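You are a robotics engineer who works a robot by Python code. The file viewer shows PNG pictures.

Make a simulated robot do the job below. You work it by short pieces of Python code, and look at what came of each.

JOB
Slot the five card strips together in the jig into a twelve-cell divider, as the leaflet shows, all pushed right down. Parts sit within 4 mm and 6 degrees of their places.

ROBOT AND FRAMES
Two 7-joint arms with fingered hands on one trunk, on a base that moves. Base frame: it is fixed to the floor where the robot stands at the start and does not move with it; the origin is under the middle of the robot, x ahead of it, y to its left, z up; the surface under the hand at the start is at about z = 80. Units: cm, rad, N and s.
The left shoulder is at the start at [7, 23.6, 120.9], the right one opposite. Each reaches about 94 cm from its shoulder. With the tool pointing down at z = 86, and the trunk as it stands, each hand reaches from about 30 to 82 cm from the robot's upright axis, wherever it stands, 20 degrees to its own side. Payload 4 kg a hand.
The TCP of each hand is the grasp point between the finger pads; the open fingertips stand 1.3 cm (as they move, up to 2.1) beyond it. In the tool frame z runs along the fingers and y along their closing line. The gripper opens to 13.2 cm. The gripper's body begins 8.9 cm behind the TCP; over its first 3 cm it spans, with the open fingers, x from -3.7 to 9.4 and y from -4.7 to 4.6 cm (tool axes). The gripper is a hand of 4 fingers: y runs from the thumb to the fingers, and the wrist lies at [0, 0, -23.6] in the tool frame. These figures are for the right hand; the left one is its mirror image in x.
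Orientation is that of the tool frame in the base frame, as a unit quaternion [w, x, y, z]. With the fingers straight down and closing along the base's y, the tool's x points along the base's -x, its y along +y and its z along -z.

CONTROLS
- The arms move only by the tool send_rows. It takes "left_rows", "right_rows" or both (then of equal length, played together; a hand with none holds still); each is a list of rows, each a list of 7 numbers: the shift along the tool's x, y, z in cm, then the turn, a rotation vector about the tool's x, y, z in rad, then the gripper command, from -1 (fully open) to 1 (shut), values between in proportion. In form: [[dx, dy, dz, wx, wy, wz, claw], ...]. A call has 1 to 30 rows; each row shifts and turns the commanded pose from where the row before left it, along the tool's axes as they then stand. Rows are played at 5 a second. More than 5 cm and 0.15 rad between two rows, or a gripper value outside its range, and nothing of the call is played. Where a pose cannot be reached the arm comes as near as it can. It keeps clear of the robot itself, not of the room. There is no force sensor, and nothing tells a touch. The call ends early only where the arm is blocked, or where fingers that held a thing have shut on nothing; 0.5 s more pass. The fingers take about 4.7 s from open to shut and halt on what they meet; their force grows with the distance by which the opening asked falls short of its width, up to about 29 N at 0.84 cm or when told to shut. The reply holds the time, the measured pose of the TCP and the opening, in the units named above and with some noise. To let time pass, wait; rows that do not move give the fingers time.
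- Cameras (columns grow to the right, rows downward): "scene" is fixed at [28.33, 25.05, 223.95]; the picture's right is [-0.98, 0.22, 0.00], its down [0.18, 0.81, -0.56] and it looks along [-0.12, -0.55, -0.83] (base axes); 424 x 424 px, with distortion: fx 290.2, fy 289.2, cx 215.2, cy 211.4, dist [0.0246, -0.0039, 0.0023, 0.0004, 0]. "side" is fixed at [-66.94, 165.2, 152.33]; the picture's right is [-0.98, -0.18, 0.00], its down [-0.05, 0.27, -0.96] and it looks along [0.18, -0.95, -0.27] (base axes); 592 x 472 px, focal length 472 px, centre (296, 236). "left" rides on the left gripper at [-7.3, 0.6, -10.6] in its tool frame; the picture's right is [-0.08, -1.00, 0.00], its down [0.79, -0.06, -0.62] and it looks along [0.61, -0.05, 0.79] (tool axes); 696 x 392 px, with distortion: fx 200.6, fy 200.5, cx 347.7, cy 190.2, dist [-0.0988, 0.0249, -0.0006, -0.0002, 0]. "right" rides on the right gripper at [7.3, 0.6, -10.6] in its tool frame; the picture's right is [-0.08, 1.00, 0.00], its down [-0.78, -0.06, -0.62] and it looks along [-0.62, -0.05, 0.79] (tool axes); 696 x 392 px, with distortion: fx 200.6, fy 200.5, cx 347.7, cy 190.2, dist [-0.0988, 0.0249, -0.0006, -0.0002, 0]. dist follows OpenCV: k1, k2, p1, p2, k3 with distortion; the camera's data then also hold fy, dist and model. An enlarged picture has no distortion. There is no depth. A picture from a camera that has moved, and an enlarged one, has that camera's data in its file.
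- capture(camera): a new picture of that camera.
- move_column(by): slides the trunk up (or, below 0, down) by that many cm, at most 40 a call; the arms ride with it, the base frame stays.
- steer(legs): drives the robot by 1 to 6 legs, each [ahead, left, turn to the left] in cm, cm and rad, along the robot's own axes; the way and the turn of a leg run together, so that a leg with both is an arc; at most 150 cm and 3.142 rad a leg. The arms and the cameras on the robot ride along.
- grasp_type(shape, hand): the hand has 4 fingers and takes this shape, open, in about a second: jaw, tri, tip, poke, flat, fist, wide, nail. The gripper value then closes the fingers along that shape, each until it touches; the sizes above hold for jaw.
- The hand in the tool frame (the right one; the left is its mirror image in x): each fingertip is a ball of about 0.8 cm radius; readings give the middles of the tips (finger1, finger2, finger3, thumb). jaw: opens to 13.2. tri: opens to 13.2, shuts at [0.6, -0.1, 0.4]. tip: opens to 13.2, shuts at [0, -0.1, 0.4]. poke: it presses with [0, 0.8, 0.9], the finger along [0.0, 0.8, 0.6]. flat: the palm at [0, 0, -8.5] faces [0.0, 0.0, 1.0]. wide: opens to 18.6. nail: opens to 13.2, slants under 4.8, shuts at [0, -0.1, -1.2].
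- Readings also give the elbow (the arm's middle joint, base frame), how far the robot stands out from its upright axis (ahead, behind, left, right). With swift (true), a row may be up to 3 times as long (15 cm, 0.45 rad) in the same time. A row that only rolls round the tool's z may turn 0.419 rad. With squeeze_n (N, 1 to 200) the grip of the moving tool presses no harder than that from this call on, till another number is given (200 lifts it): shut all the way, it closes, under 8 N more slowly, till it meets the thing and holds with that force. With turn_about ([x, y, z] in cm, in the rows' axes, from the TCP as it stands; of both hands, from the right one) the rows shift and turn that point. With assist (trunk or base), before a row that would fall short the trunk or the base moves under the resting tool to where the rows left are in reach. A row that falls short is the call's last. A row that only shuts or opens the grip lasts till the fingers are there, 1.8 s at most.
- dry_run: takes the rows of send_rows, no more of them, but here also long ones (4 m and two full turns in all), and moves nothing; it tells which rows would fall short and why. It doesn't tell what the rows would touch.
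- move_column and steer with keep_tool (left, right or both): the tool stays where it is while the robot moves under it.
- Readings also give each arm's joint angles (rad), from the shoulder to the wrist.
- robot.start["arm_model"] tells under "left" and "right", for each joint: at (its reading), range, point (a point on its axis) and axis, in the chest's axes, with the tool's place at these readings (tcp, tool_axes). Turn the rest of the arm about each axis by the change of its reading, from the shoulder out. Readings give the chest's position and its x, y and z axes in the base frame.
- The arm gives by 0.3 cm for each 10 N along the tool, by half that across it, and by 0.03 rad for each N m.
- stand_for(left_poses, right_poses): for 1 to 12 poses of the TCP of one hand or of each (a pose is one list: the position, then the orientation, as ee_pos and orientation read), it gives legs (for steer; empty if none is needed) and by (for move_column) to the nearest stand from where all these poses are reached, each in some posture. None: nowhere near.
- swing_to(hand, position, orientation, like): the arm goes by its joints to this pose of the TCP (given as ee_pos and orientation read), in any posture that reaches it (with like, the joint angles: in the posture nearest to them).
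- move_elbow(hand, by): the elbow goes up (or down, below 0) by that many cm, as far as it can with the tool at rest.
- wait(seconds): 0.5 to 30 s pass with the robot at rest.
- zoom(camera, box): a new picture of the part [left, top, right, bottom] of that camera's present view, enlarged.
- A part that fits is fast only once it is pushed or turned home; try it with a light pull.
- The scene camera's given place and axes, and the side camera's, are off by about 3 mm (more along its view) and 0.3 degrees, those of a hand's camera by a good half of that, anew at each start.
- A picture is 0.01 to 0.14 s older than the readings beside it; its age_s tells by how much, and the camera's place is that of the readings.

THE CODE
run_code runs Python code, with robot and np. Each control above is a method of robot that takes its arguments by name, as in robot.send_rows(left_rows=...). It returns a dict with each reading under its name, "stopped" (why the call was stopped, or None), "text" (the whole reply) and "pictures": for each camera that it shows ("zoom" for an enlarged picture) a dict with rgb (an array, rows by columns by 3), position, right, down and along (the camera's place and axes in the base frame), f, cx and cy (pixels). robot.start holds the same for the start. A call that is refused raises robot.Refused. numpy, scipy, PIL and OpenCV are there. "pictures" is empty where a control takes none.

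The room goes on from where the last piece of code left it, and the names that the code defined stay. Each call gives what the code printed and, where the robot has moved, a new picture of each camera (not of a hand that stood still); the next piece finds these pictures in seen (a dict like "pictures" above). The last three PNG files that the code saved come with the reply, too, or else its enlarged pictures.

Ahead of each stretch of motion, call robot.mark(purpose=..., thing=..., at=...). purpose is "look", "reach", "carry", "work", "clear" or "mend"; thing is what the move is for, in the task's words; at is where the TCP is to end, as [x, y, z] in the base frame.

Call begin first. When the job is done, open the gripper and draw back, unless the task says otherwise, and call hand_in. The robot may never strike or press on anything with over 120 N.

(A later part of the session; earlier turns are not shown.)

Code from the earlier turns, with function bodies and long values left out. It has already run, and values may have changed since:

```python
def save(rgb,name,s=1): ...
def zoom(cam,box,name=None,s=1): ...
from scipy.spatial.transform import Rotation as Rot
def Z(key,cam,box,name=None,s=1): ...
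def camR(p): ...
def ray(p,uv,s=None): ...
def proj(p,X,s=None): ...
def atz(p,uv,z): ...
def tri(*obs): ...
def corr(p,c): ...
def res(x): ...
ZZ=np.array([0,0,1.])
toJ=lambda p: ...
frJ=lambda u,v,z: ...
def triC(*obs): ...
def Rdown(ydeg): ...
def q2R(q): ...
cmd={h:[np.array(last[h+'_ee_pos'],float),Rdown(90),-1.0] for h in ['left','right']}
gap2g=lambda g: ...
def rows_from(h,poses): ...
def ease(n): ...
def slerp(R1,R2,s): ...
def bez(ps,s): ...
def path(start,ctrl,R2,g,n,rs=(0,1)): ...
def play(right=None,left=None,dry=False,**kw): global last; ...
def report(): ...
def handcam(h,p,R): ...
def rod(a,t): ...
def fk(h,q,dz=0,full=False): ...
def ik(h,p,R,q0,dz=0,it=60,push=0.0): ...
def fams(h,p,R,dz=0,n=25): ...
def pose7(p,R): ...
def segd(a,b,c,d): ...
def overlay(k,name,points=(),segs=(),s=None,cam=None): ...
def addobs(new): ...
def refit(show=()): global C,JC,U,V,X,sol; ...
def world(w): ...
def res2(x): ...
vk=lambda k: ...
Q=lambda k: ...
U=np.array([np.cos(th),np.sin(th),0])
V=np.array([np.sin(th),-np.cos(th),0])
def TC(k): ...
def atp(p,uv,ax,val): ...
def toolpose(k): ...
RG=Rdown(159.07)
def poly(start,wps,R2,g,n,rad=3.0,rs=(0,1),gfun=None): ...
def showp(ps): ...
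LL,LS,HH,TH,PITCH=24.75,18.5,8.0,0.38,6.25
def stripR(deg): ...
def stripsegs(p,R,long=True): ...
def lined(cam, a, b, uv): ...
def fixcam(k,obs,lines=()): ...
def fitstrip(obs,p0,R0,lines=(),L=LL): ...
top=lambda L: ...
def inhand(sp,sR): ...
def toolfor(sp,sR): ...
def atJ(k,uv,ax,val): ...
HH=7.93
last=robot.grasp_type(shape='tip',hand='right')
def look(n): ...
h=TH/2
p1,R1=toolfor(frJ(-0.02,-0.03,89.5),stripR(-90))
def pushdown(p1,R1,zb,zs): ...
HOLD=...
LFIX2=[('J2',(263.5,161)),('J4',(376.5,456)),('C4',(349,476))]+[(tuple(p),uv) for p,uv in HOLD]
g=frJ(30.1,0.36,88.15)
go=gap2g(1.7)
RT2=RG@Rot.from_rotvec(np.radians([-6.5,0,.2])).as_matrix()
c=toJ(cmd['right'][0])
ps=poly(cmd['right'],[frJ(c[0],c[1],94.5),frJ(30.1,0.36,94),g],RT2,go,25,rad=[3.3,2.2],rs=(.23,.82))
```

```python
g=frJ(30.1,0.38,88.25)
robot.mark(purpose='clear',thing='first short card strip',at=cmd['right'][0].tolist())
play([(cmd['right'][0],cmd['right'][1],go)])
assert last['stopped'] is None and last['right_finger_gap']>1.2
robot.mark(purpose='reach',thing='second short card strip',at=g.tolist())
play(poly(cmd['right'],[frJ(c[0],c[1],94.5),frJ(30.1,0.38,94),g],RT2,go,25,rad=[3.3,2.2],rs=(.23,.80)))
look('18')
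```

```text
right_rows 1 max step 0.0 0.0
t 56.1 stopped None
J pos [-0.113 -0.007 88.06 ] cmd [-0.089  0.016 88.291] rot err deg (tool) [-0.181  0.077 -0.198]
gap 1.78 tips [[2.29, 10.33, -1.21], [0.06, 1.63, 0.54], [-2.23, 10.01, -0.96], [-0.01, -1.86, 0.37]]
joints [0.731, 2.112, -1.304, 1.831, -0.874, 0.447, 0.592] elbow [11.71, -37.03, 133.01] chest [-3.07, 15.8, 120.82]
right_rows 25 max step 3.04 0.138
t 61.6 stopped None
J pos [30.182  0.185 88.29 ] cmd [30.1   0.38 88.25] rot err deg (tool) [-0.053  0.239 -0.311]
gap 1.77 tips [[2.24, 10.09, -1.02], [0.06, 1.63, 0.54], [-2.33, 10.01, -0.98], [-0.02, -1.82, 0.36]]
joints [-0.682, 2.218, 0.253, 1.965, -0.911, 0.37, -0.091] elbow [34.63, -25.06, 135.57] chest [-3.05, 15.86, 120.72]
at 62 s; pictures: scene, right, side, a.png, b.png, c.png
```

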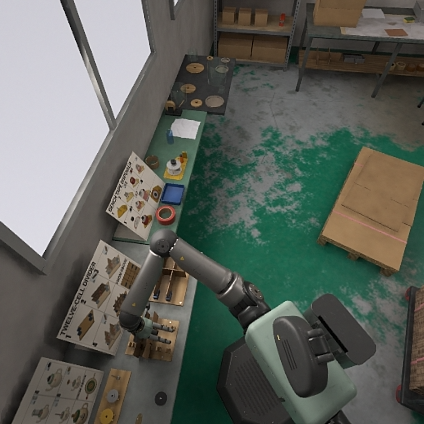

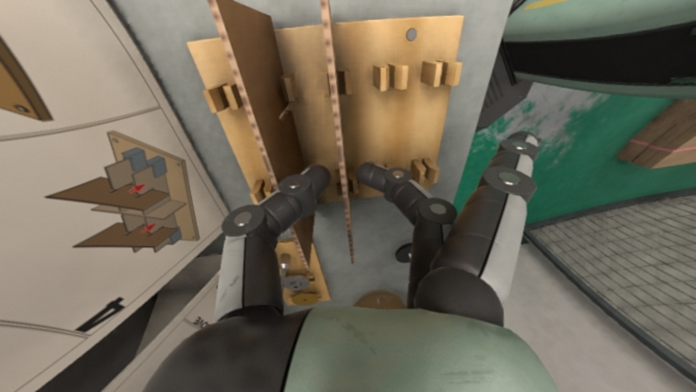

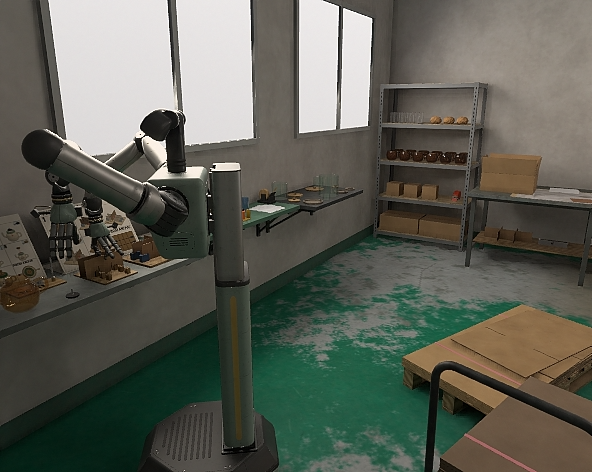

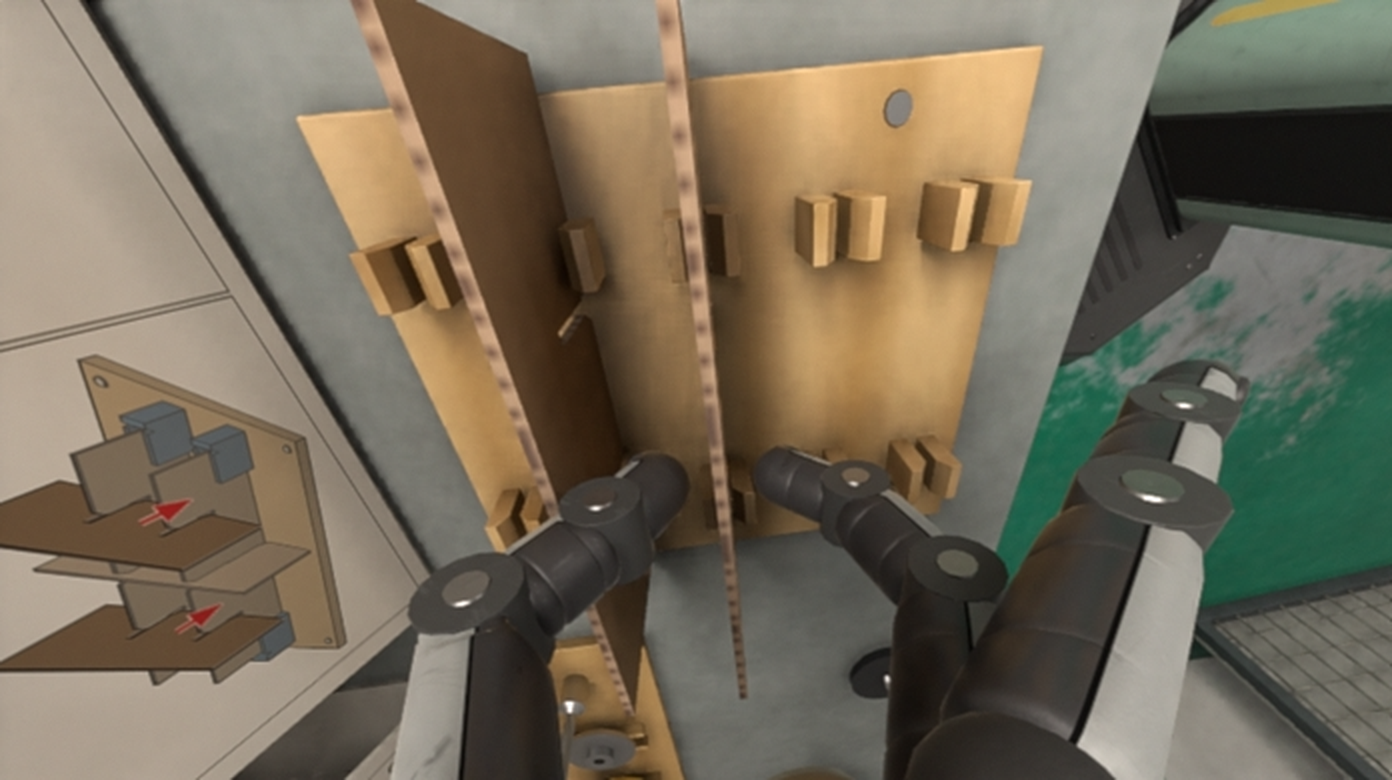

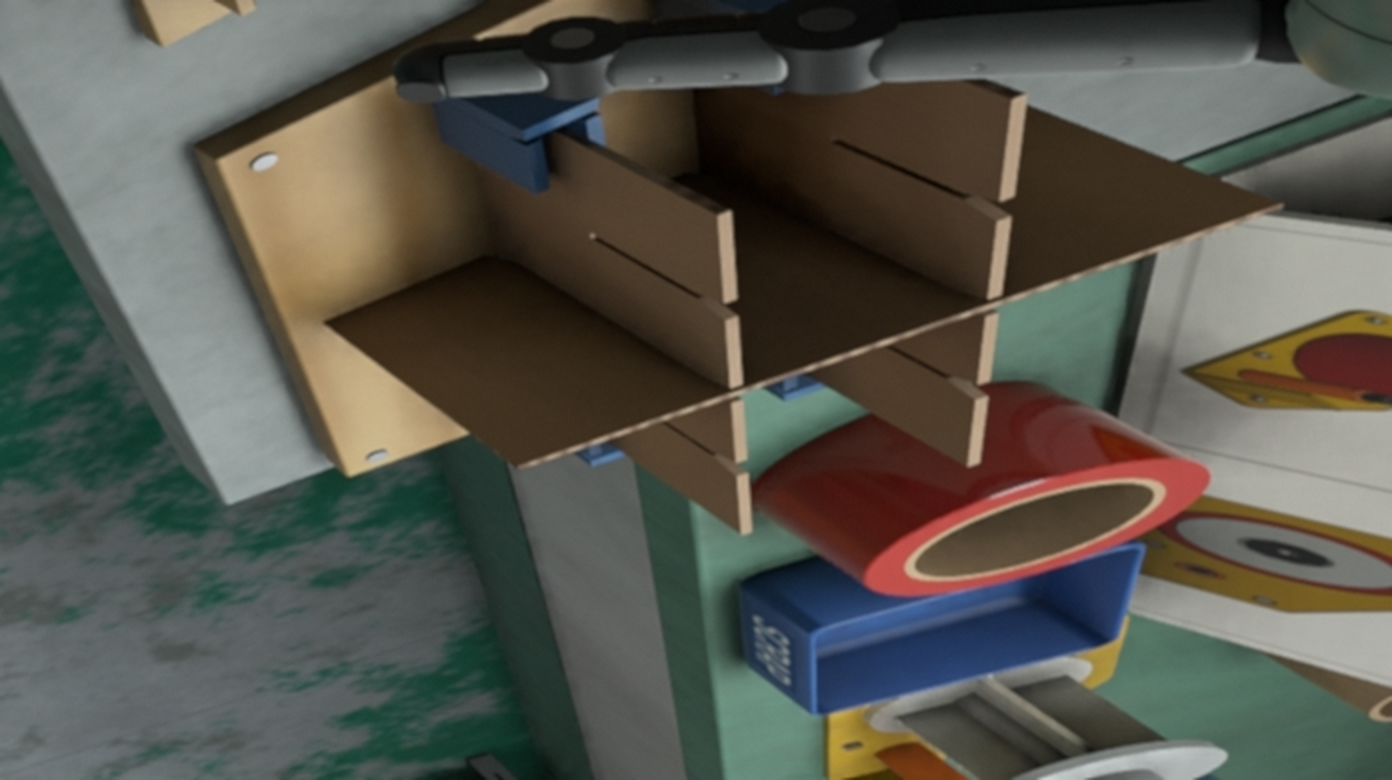

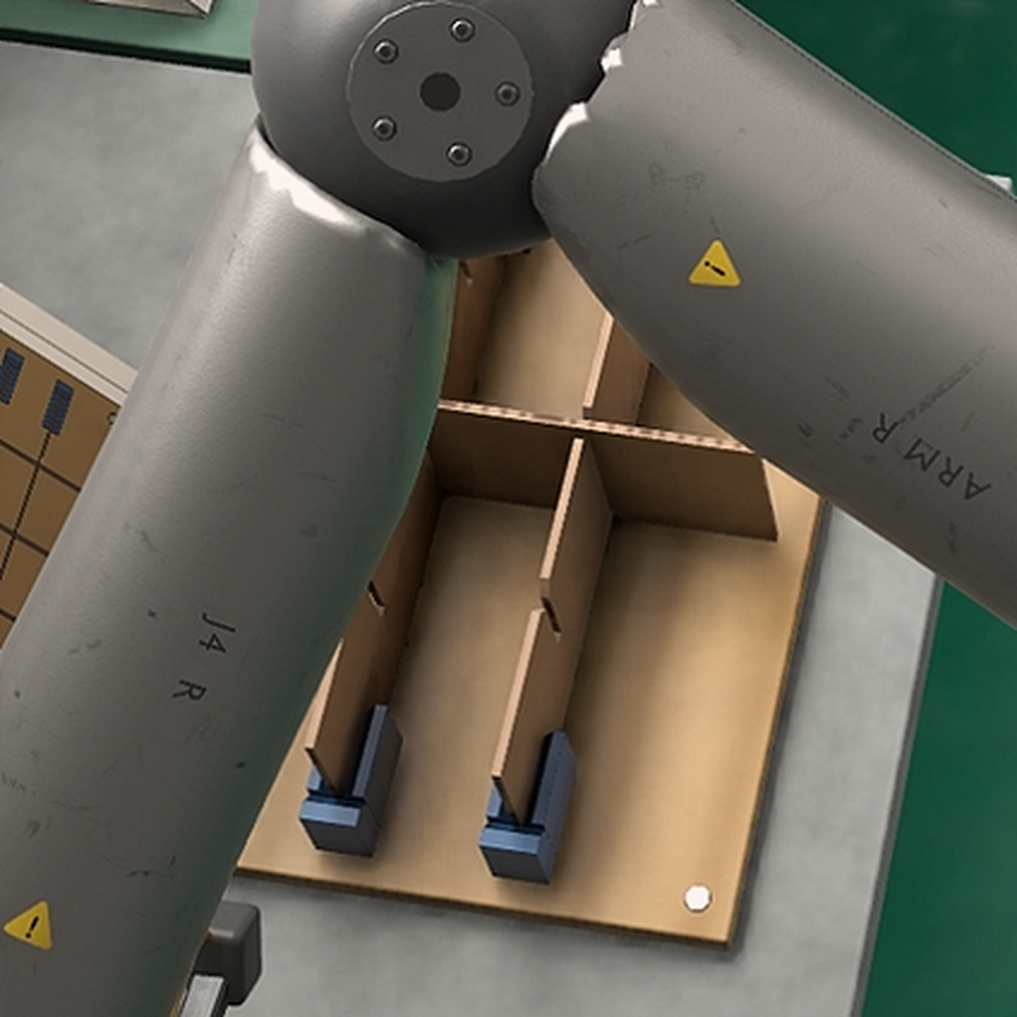

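```python
RT3=RG@Rot.from_rotvec(np.radians([-7.3,0.2,.35])).as_matrix(); RS3=rod(ZZ,np.radians(-90))@RT3
def carry(v0,u1,n):
    ps=poly(cmd['right'],[frJ(30.1,v0,100),frJ(u1,0,100),frJ(u1,0,97.8)],RS3,1.0,n,rad=[4,2],rs=(.36,.95))
    return ps
ps=carry(0.38,-6.15,28); showp(ps[5:14])
play([(cmd['right'][0],RT2,1.0)])
assert last['stopped'] is None
robot.mark(purpose='carry',thing='second short card strip',at=frJ(-6.15,0,88.45).tolist())
play(ps); look('19')
```

```text
[30.1   0.38 91.82] 158.9 1.0
[30.1   0.38 92.98] 158.9 1.0
[30.1   0.38 94.25] 158.9 1.0
[30.1   0.38 95.62] 158.9 1.0
[29.98  0.38 97.07] 158.9 1.0
[29.17  0.37 98.52] 156.0 1.0
[27.09  0.35 99.66] 152.0 1.0
[ 23.99   0.32 100.  ] 147.2 1.0
[ 20.76   0.28 100.  ] 141.8 1.0
right_rows 1 max step 0.0 0.0
t 62.9 stopped None
J pos [30.161  0.215 88.26 ] cmd [30.1   0.38 88.25] rot err deg (tool) [-0.053  0.239 -0.311]
gap 0.01 tips [[2.25, 9.71, -0.72], [0.0, 0.77, 0.52], [-2.28, 9.85, -0.85], [0.06, -0.86, 0.25]]
joints [-0.684, 2.218, 0.253, 1.965, -0.911, 0.37, -0.091] elbow [34.63, -25.06, 135.57] chest [-3.05, 15.86, 120.72]
right_rows 28 max step 3.24 0.119
t 68.7 stopped None
J pos [-6.059 -0.127 97.76 ] cmd [-6.15 -0.   97.8 ] rot err deg (tool) [-0.012 -0.006 -0.147]
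gap 0.05 tips [[2.33, 7.97, 0.31], [0.01, 0.71, 0.36], [-2.23, 7.74, 0.32], [0.06, -0.86, 0.25]]
joints [0.682, 2.251, -1.124, 1.747, -1.108, 0.565, 0.438] elbow [9.32, -35.27, 137.12] chest [-3.16, 15.68, 120.89]
at 69 s; pictures: scene, right, side, a.png, b.png, c.png
```

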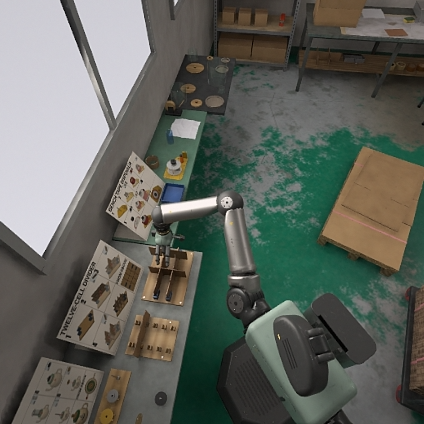

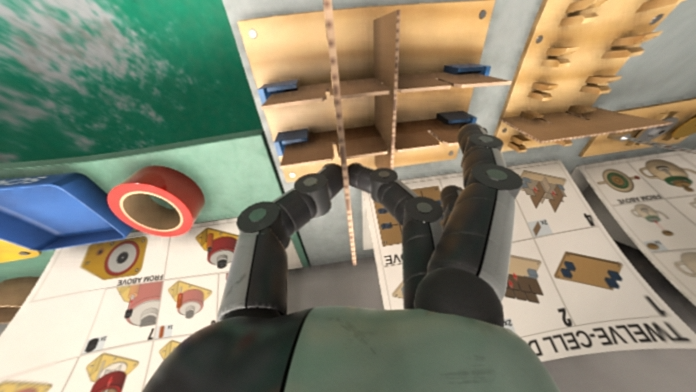

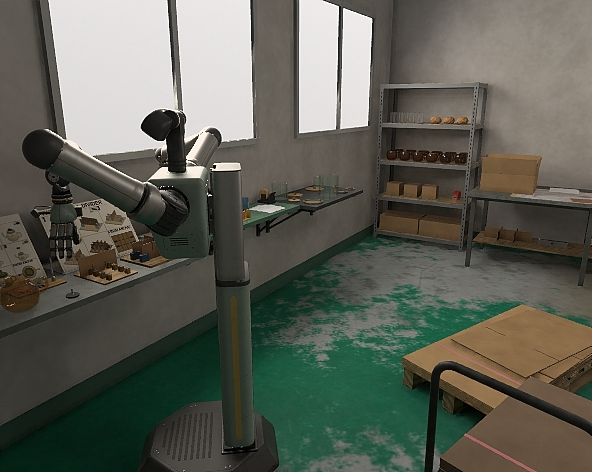

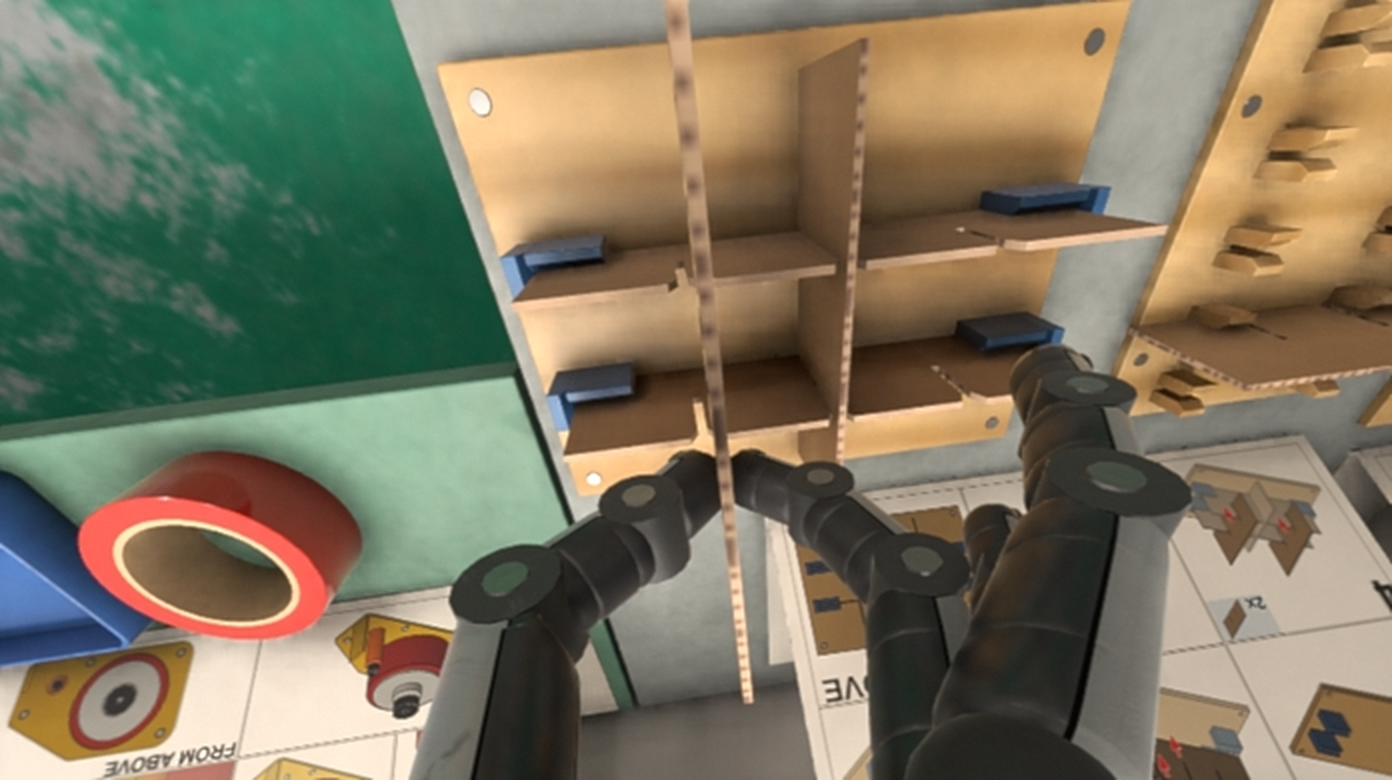

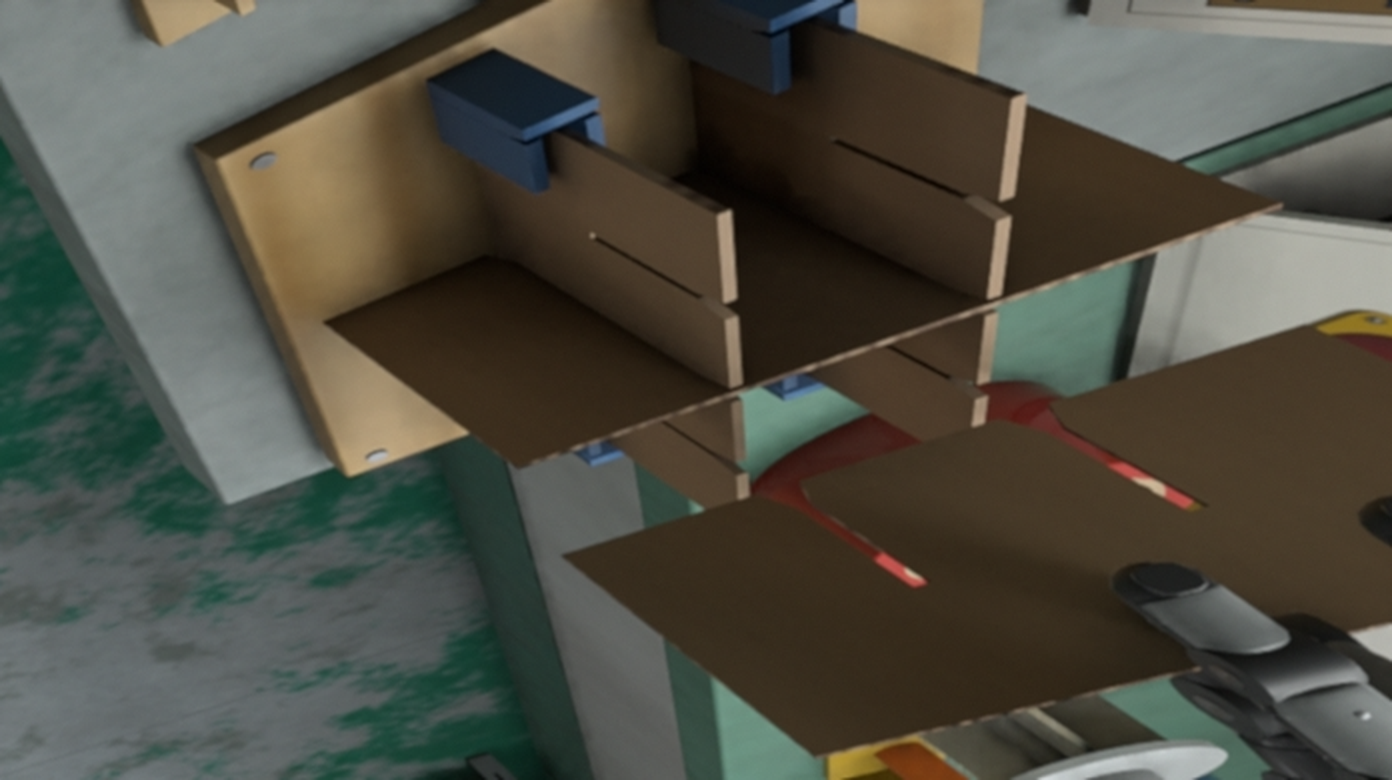

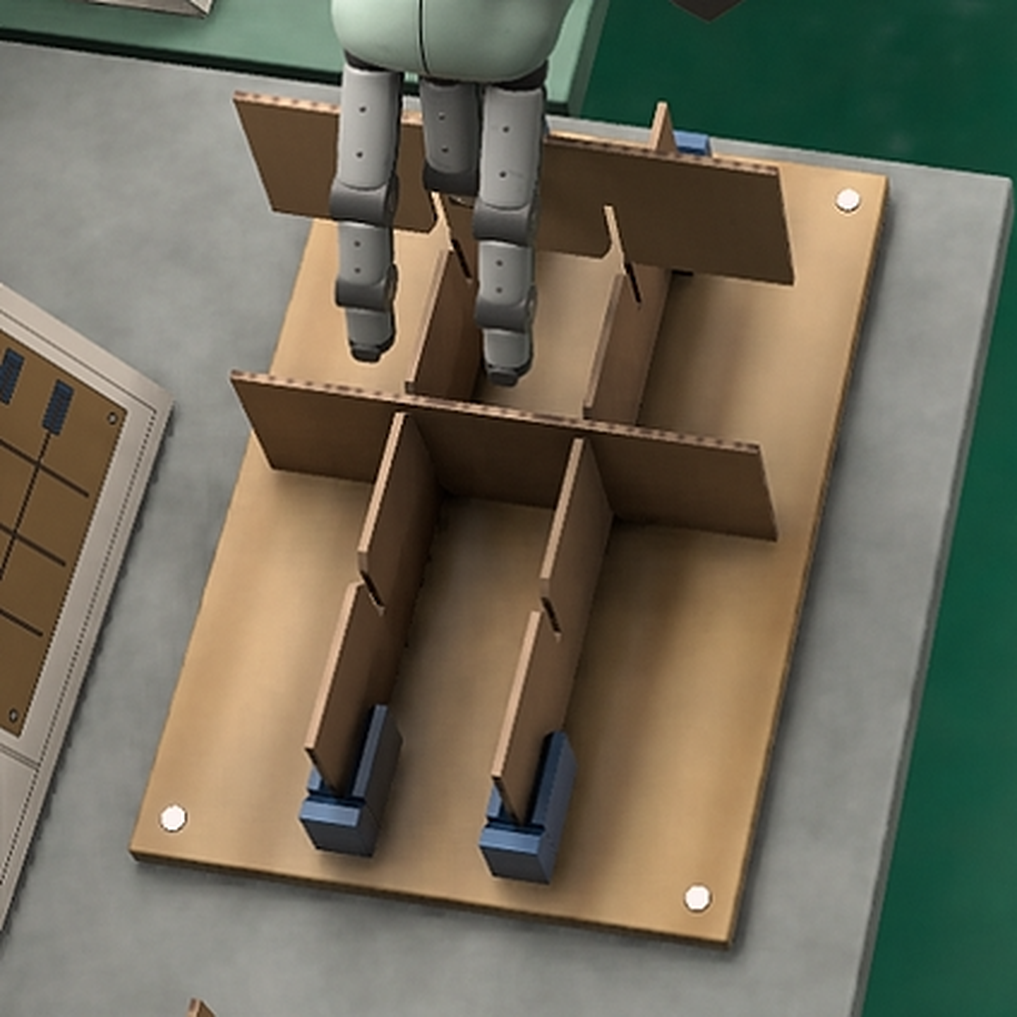

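```python
fixcam('l19',[(n,(u-.5,v)) for n,(u,v) in LFIX2]); fixcam('l18',LFIX2)
fixcam('r19',[('J4',(480,102)),('J2',(1094,41)),('J3',(594,479)),('J1',(992,423)),('R1',(1251.5,105))])
print('L1',triC(('r19',(512,305)),('c19',(663,103)),('l18',(746,533))),triC(('r19',(1166,230)),('c19',(496,777)),('l19',(725,210))))
print('L2',triC(('r19',(564,459)),('l18',(973,464))),triC(('c19',(309,749)),('l19',(1018,95))))
sp,sR=fitstrip([('l19',(-LS/2,h,0),(561,555)),('l19',(-LS/2,h,HH),(817,754)),('l19',(LS/2,h,0),(1316,329)),('c19',(-LS/2,0,HH),(777,170)),('c19',(-LS/2,h,0),(794,284)),('c19',(LS/2,0,HH),(235,95)),('c19',(LS/2,h,0),(273,212))],frJ(-6.2,0,90.5),stripR(-90),[('r19',*top(LS),(677,0)),('r19',*top(LS),(725,480)),('r19',*top(LS),(748,702))],L=LS)
hp,hR=inhand(sp,sR)
print(toJ(atz(Q('r19'),(669,290),89.14)),toJ(atz(Q('r19'),(691,446),89.14)))
```

```text
l19 cam [0.06  0.041 0.021] [-0.024  0.06   0.034] res [ 1.1 -0.1  0.2 -0.9  0.2 -0.2 -0.3  0.2 -0.3  0.2 -0.1  0.2 -0.  -0.   0.   0.3]
l18 cam [0.05  0.047 0.022] [-0.022  0.056  0.037] res [ 1.1 -0.   0.1 -0.9  0.2 -0.2 -0.3  0.2 -0.3  0.2 -0.2  0.2 -0.  -0.   0.1  0.2]
r19 cam [ 0.157 -0.055  0.038] [0.064 0.037 0.108] res [ 0.   0.2  0.5  0.   0.1 -1.  -0.  -1.1 -0.1  0.6]
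L1 (array([-12.272,  -3.185,  89.208]), [0.03, 0.01, 0.02]) (array([12.541, -3.086, 89.143]), [0.04, 0.06, 0.02])
L2 (array([-12.289,   3.178,  89.202]), [0.01, 0.01]) (array([12.528,  3.15 , 89.148]), [0.01, 0.01])
bottom centre [-5.593 -0.138 90.571] roll,pitch,yaw [ 2.269 -0.664  0.161] sd [0.02  0.041 0.028] [0.297 0.106 0.131]
res [ 3.6  0.3 -1.4  2.5 -0.7 -1.2  0.8  0.2 -2.4  0.2  0.  -0.3 -0.9 -1.1 -0.2  1.3  1.6]
corners [[-5.57, 9.11, 90.68], [-5.62, -9.39, 90.46], [-5.88, 9.02, 98.6], [-5.93, -9.48, 98.39]]
strip in hand [ 0.113 -0.366  7.242] [ 5.029 -0.848 -0.519]
[-6.689 -3.063 89.14 ] [-6.747  3.449 89.14 ]
at 69 s; pictures: none, as the robot has not moved
```

```python
p1,R1=toolfor(frJ(-6.12,0.0,89.5),stripR(-90))
robot.mark(purpose='work',thing='second short card strip',at=(p1-8.45*ZZ).tolist())
ps=path(cmd['right'],[p1],R1,1.,4)+[(p1-ZZ*d,R1,1.) for d in (.35,.75,1.2,1.65,2.15,2.7)]
play(ps); look('20')
```

```text
right_rows 10 max step 0.55 0.014
t 71.1 stopped None
J pos [-6.336  0.215 93.96 ] cmd [-6.391  0.221 94.043] rot err deg (tool) [-0.104 -0.236 -0.273]
gap 0.05 tips [[2.33, 7.97, 0.31], [0.01, 0.71, 0.36], [-2.23, 7.74, 0.32], [0.06, -0.86, 0.25]]
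joints [0.677, 2.192, -1.178, 1.749, -1.061, 0.48, 0.468] elbow [10.49, -35.76, 135.49] chest [-3.14, 15.67, 120.89]
at 71 s; pictures: scene, right, side, a.png, b.png, c.png
```

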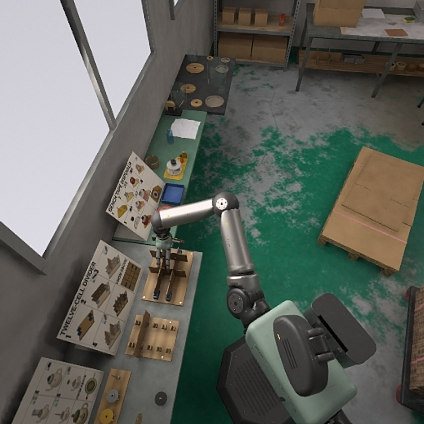

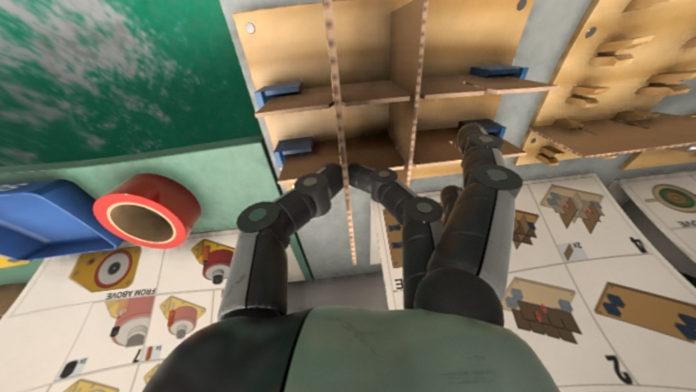

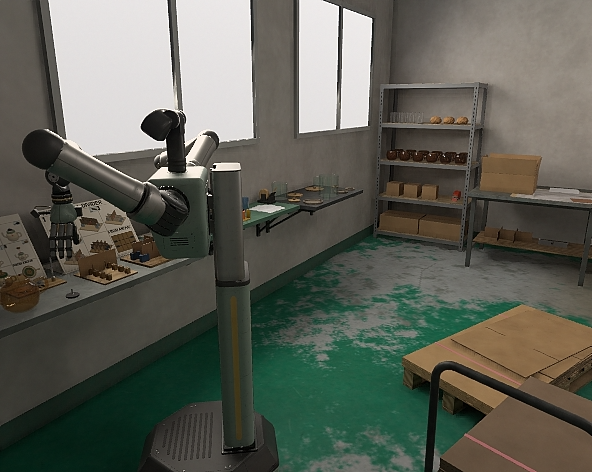

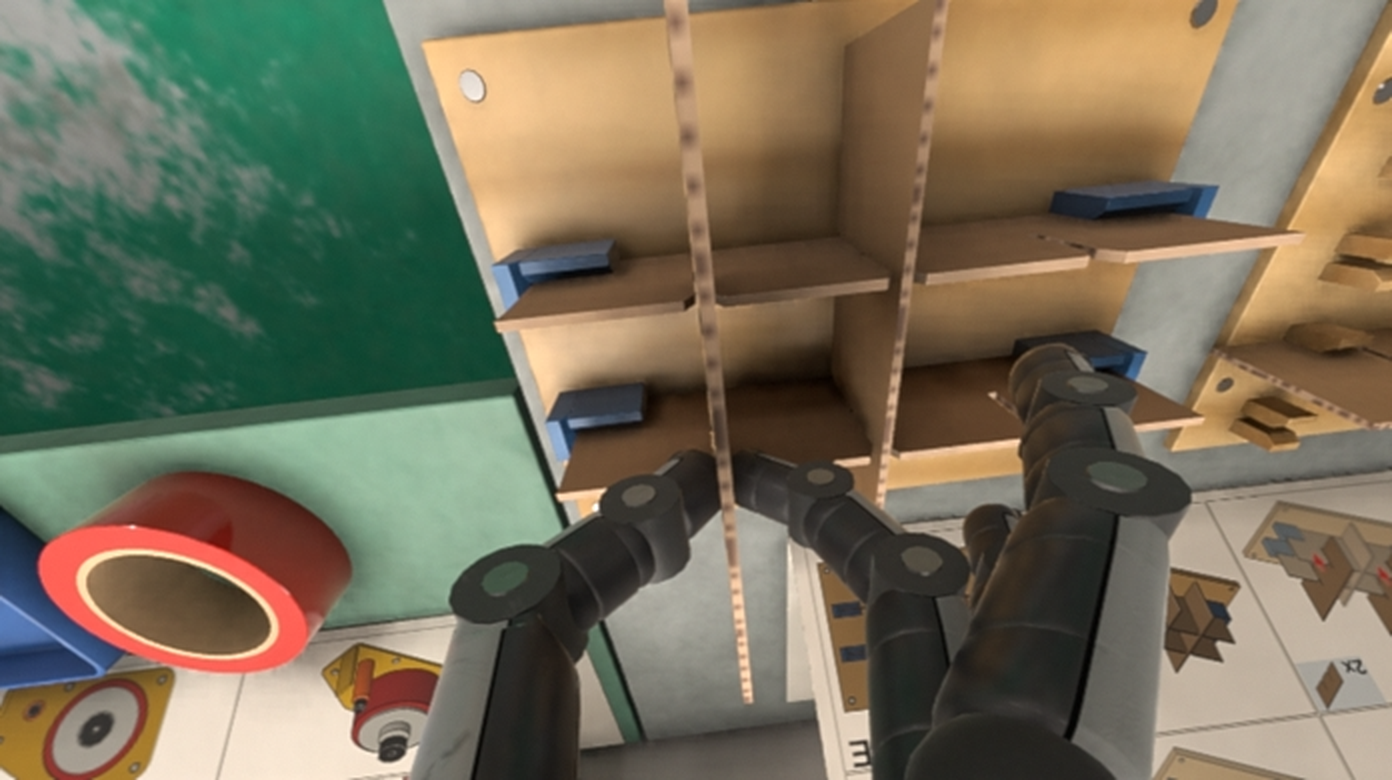

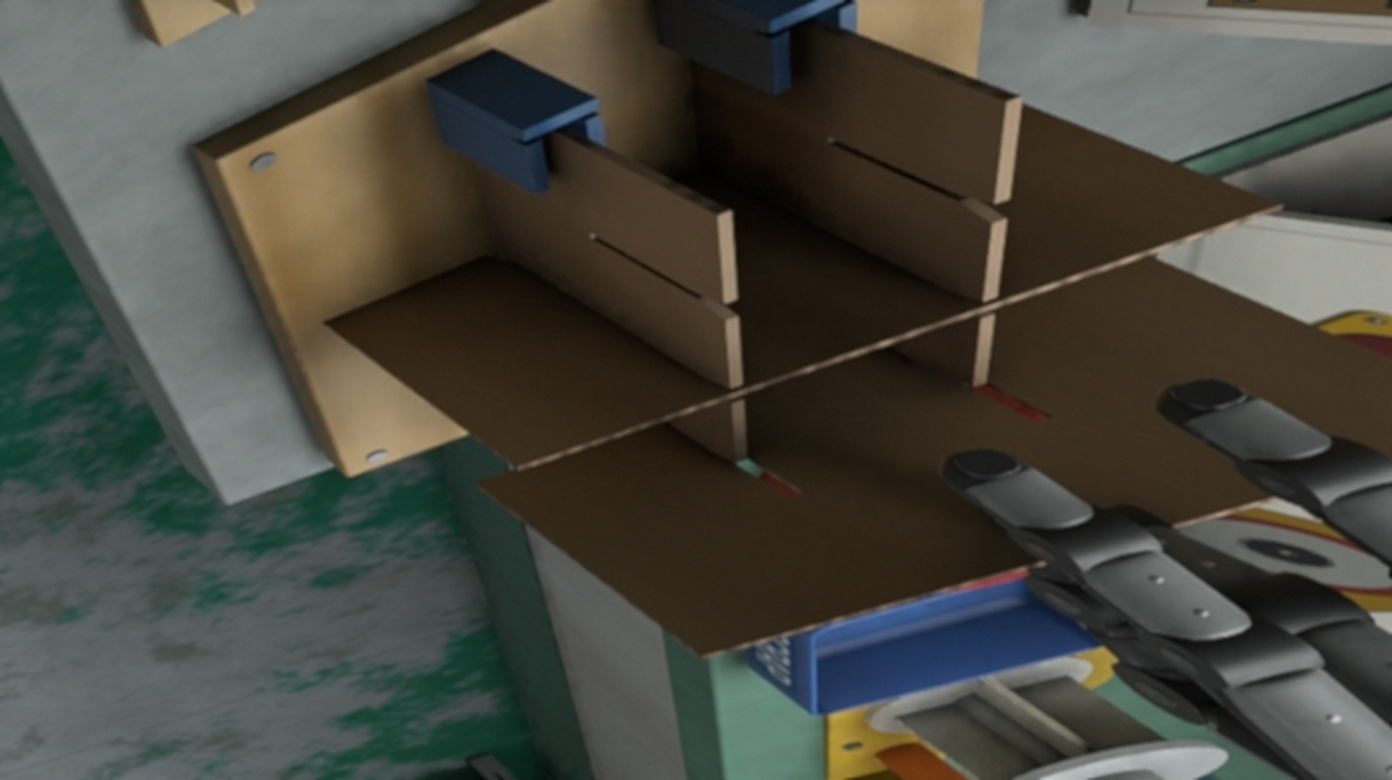

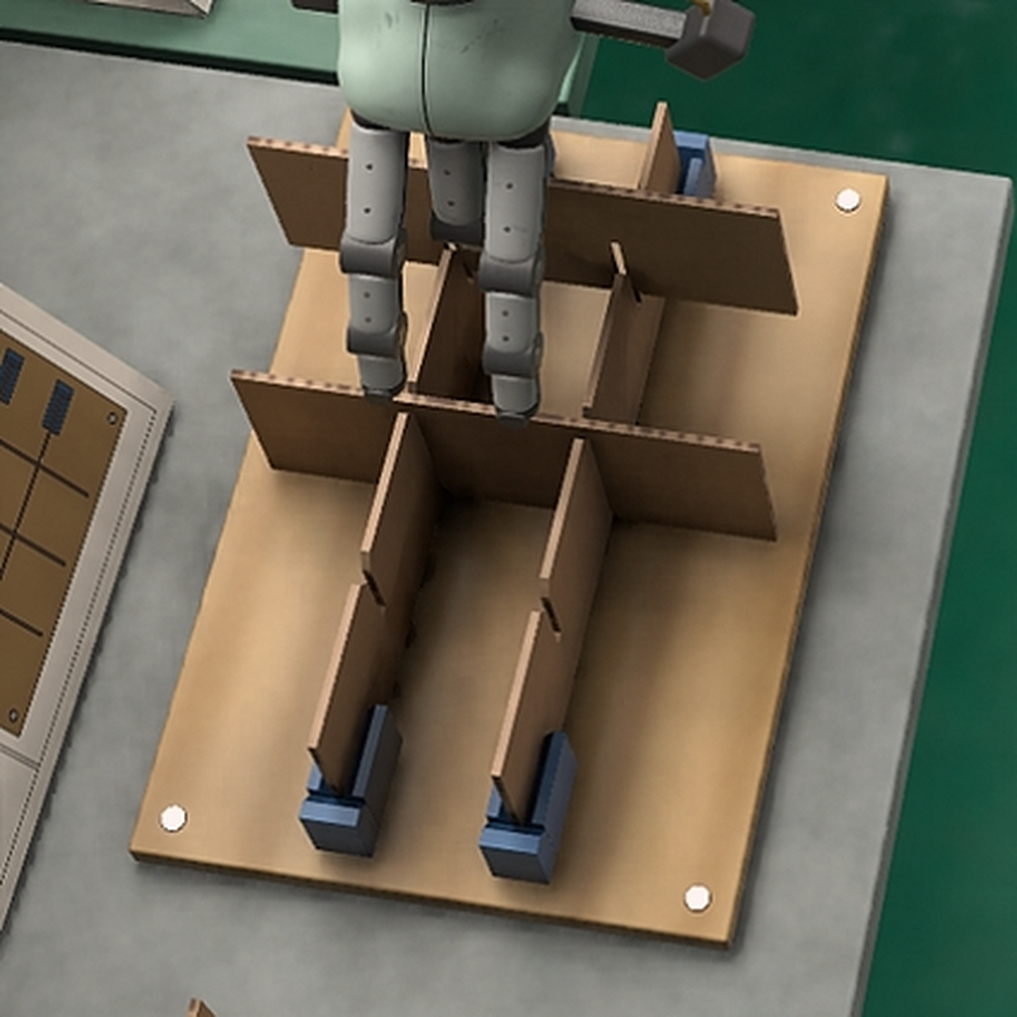

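```python
def pushdown(p1,R1,zb,zs,roll,du):
    piv=np.array([0,-.1,.32]); c=p1+R1@piv; out=[]
    for z in zs:
        s=np.clip((83.9-z)/(83.9-81.6),0,1); R=R1@rod([1,0,0],-np.radians(roll)*s)
        out.append((c+(z-zb)*ZZ+du*s*U-R@piv,R,1.))
    return out
play(pushdown(p1,R1,89.5,[86.4,85.9,85.35,84.8,84.3,83.7,83.0,82.3,81.75,81.35,81.12,81.02],5.7,-.1)); look('21')
```

```text
right_rows 12 max step 0.7 0.03
t 73.8 stopped None
J pos [-6.504  0.194 88.34 ] cmd [-6.524  0.221 88.269] rot err deg (tool) [-0.215 -0.035 -0.473]
gap 0.09 tips [[2.33, 7.97, 0.31], [-0.04, 0.86, 0.45], [-2.32, 7.86, 0.32], [-0.03, -0.68, 0.24]]
joints [0.735, 2.114, -1.361, 1.67, -0.916, 0.518, 0.429] elbow [11.5, -37.03, 132.45] chest [-3.24, 15.89, 120.72]
at 74 s; pictures: scene, right, side, a.png, b.png, c.png
```

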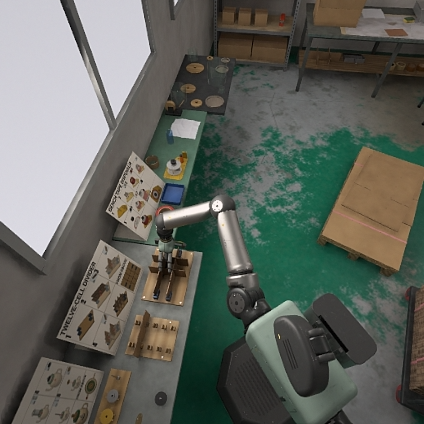

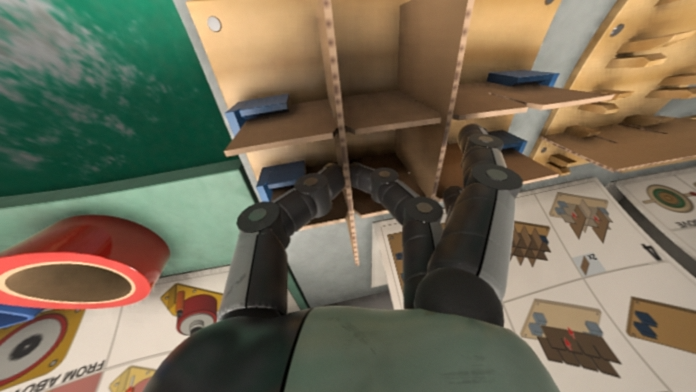

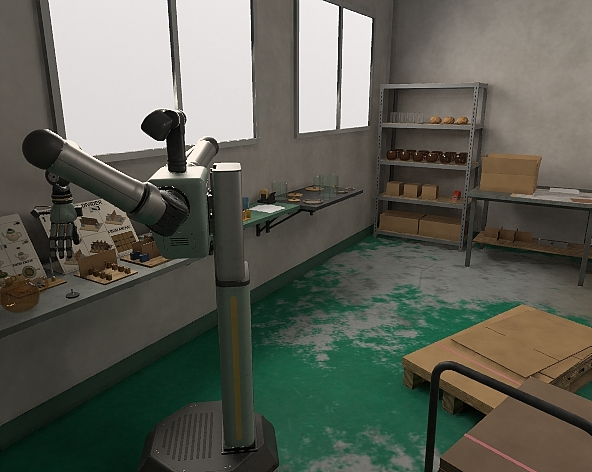

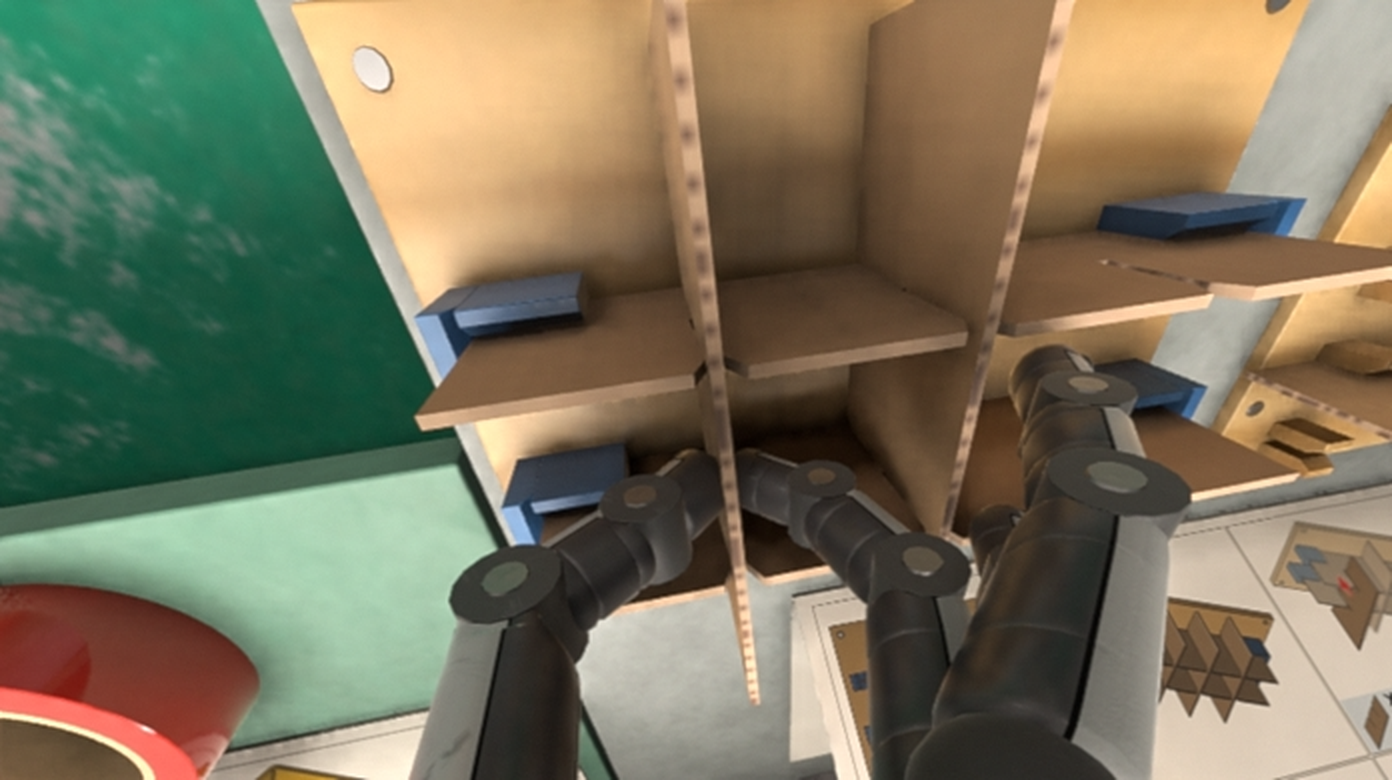

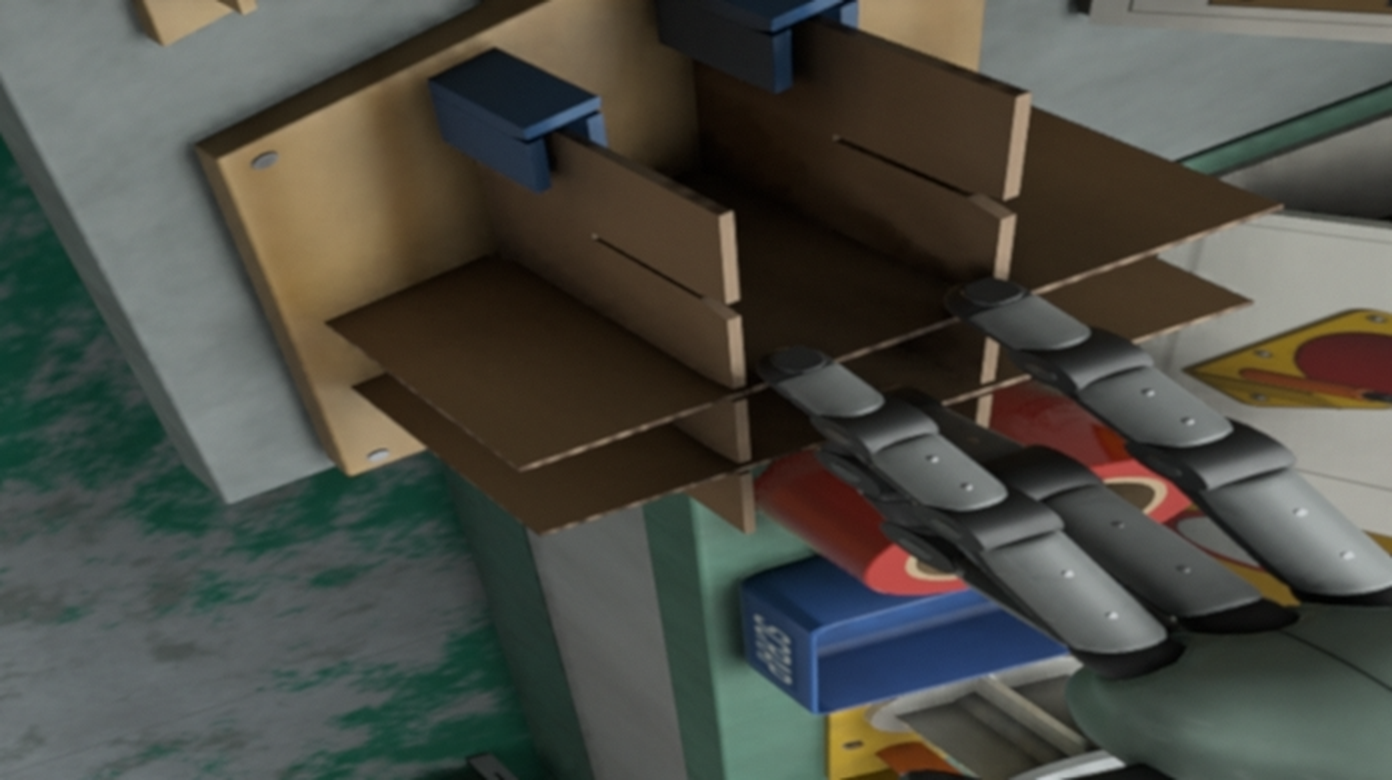

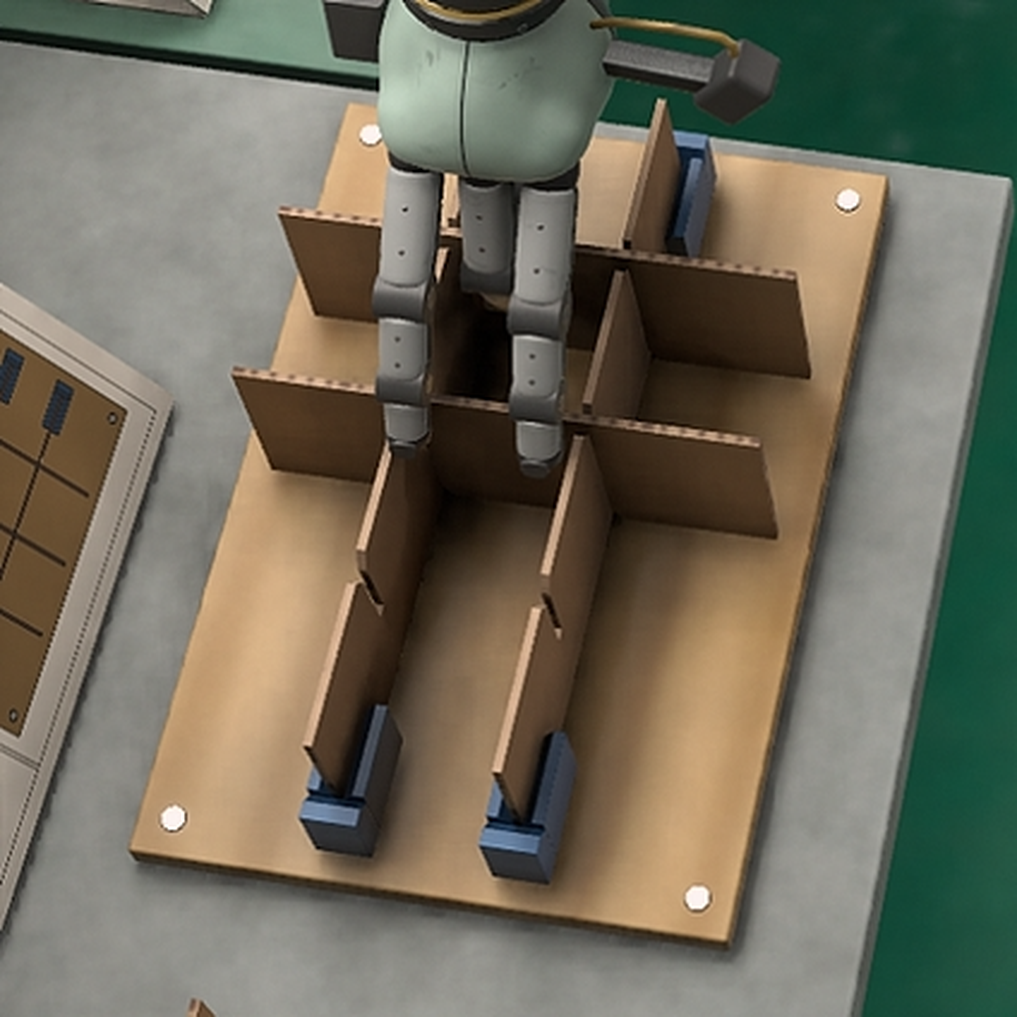

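```python
fixcam('l21',[(n,(u+.7,v-.7)) for n,(u,v) in LFIX2])
sp2,sR2=fitstrip([('l21',(-LS/2,h,0),(351,386)),('l21',(-LS/2,h,HH),(540,533)),('l21',(LS/2,h,HH),(1252,299)),('c21',(-LS/2,0,HH),(795,274)),('c21',(-LS/2,h,0),(811,378)),('c21',(LS/2,0,HH),(279,210)),('c21',(LS/2,h,0),(315,314))],frJ(-6.2,0,81.2),stripR(-90),L=LS)
assert sp2[2]<81.33
g=frJ(30.1,4.58,88.25); c=toJ(cmd['right'][0])
robot.mark(purpose='clear',thing='second short card strip',at=cmd['right'][0].tolist())
play([(cmd['right'][0],cmd['right'][1],go)])
assert last['stopped'] is None and last['right_finger_gap']>1.2
robot.mark(purpose='reach',thing='third short card strip',at=g.tolist())
play(poly(cmd['right'],[frJ(c[0],c[1],94.5),frJ(30.1,4.58,94),g],RT2,go,26,rad=[3.3,2.2],rs=(.23,.80)))
look('22')
```

```text
l21 cam [0.003 0.014 0.003] [-0.004  0.059  0.028] res [ 0.8 -0.  -0.  -0.6 -0.   0.2 -0.3  0.  -0.1  0.  -0.3  0.1 -0.   0.2  0.3 -0. ]
bottom centre [-6.014  0.088 81.23 ] roll,pitch,yaw [1.944 0.002 0.824] sd [0.021 0.042 0.027] [0.331 0.123 0.154]
res [ 1.1  0.2 -0.4 -0.1 -0.3  1.2 -1.3  0.3 -2.1 -0.6  0.4  0.1  0.6  0.9]
corners [[-5.88, 9.34, 81.23], [-6.15, -9.16, 81.23], [-6.15, 9.34, 89.16], [-6.42, -9.16, 89.15]]
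right_rows 1 max step 0.0 0.0
t 75.5 stopped None
J pos [-6.512  0.368 88.25 ] cmd [-6.524  0.221 88.269] rot err deg (tool) [ 0.256 -0.019 -0.355]
gap 1.71 tips [[2.32, 9.93, -0.92], [0.03, 1.58, 0.55], [-2.32, 10.28, -1.17], [0.04, -1.78, 0.33]]
joints [0.731, 2.108, -1.36, 1.672, -0.916, 0.51, 0.435] elbow [11.56, -37.09, 132.26] chest [-3.16, 15.69, 120.78]
right_rows 26 max step 3.3 0.133
t 81.0 stopped None
J pos [29.936  4.435 88.17 ] cmd [30.1   4.58 88.25] rot err deg (tool) [ 0.04   0.29  -0.054]
gap 1.71 tips [[2.28, 10.36, -1.23], [0.03, 1.58, 0.55], [-2.32, 10.28, -1.17], [0.04, -1.78, 0.33]]
joints [-0.757, 2.244, 0.279, 1.808, -0.911, 0.436, -0.176] elbow [36.03, -23.73, 135.08] chest [-2.87, 15.8, 120.81]
at 81 s; pictures: scene, right, side, a.png, b.png, c.png
```

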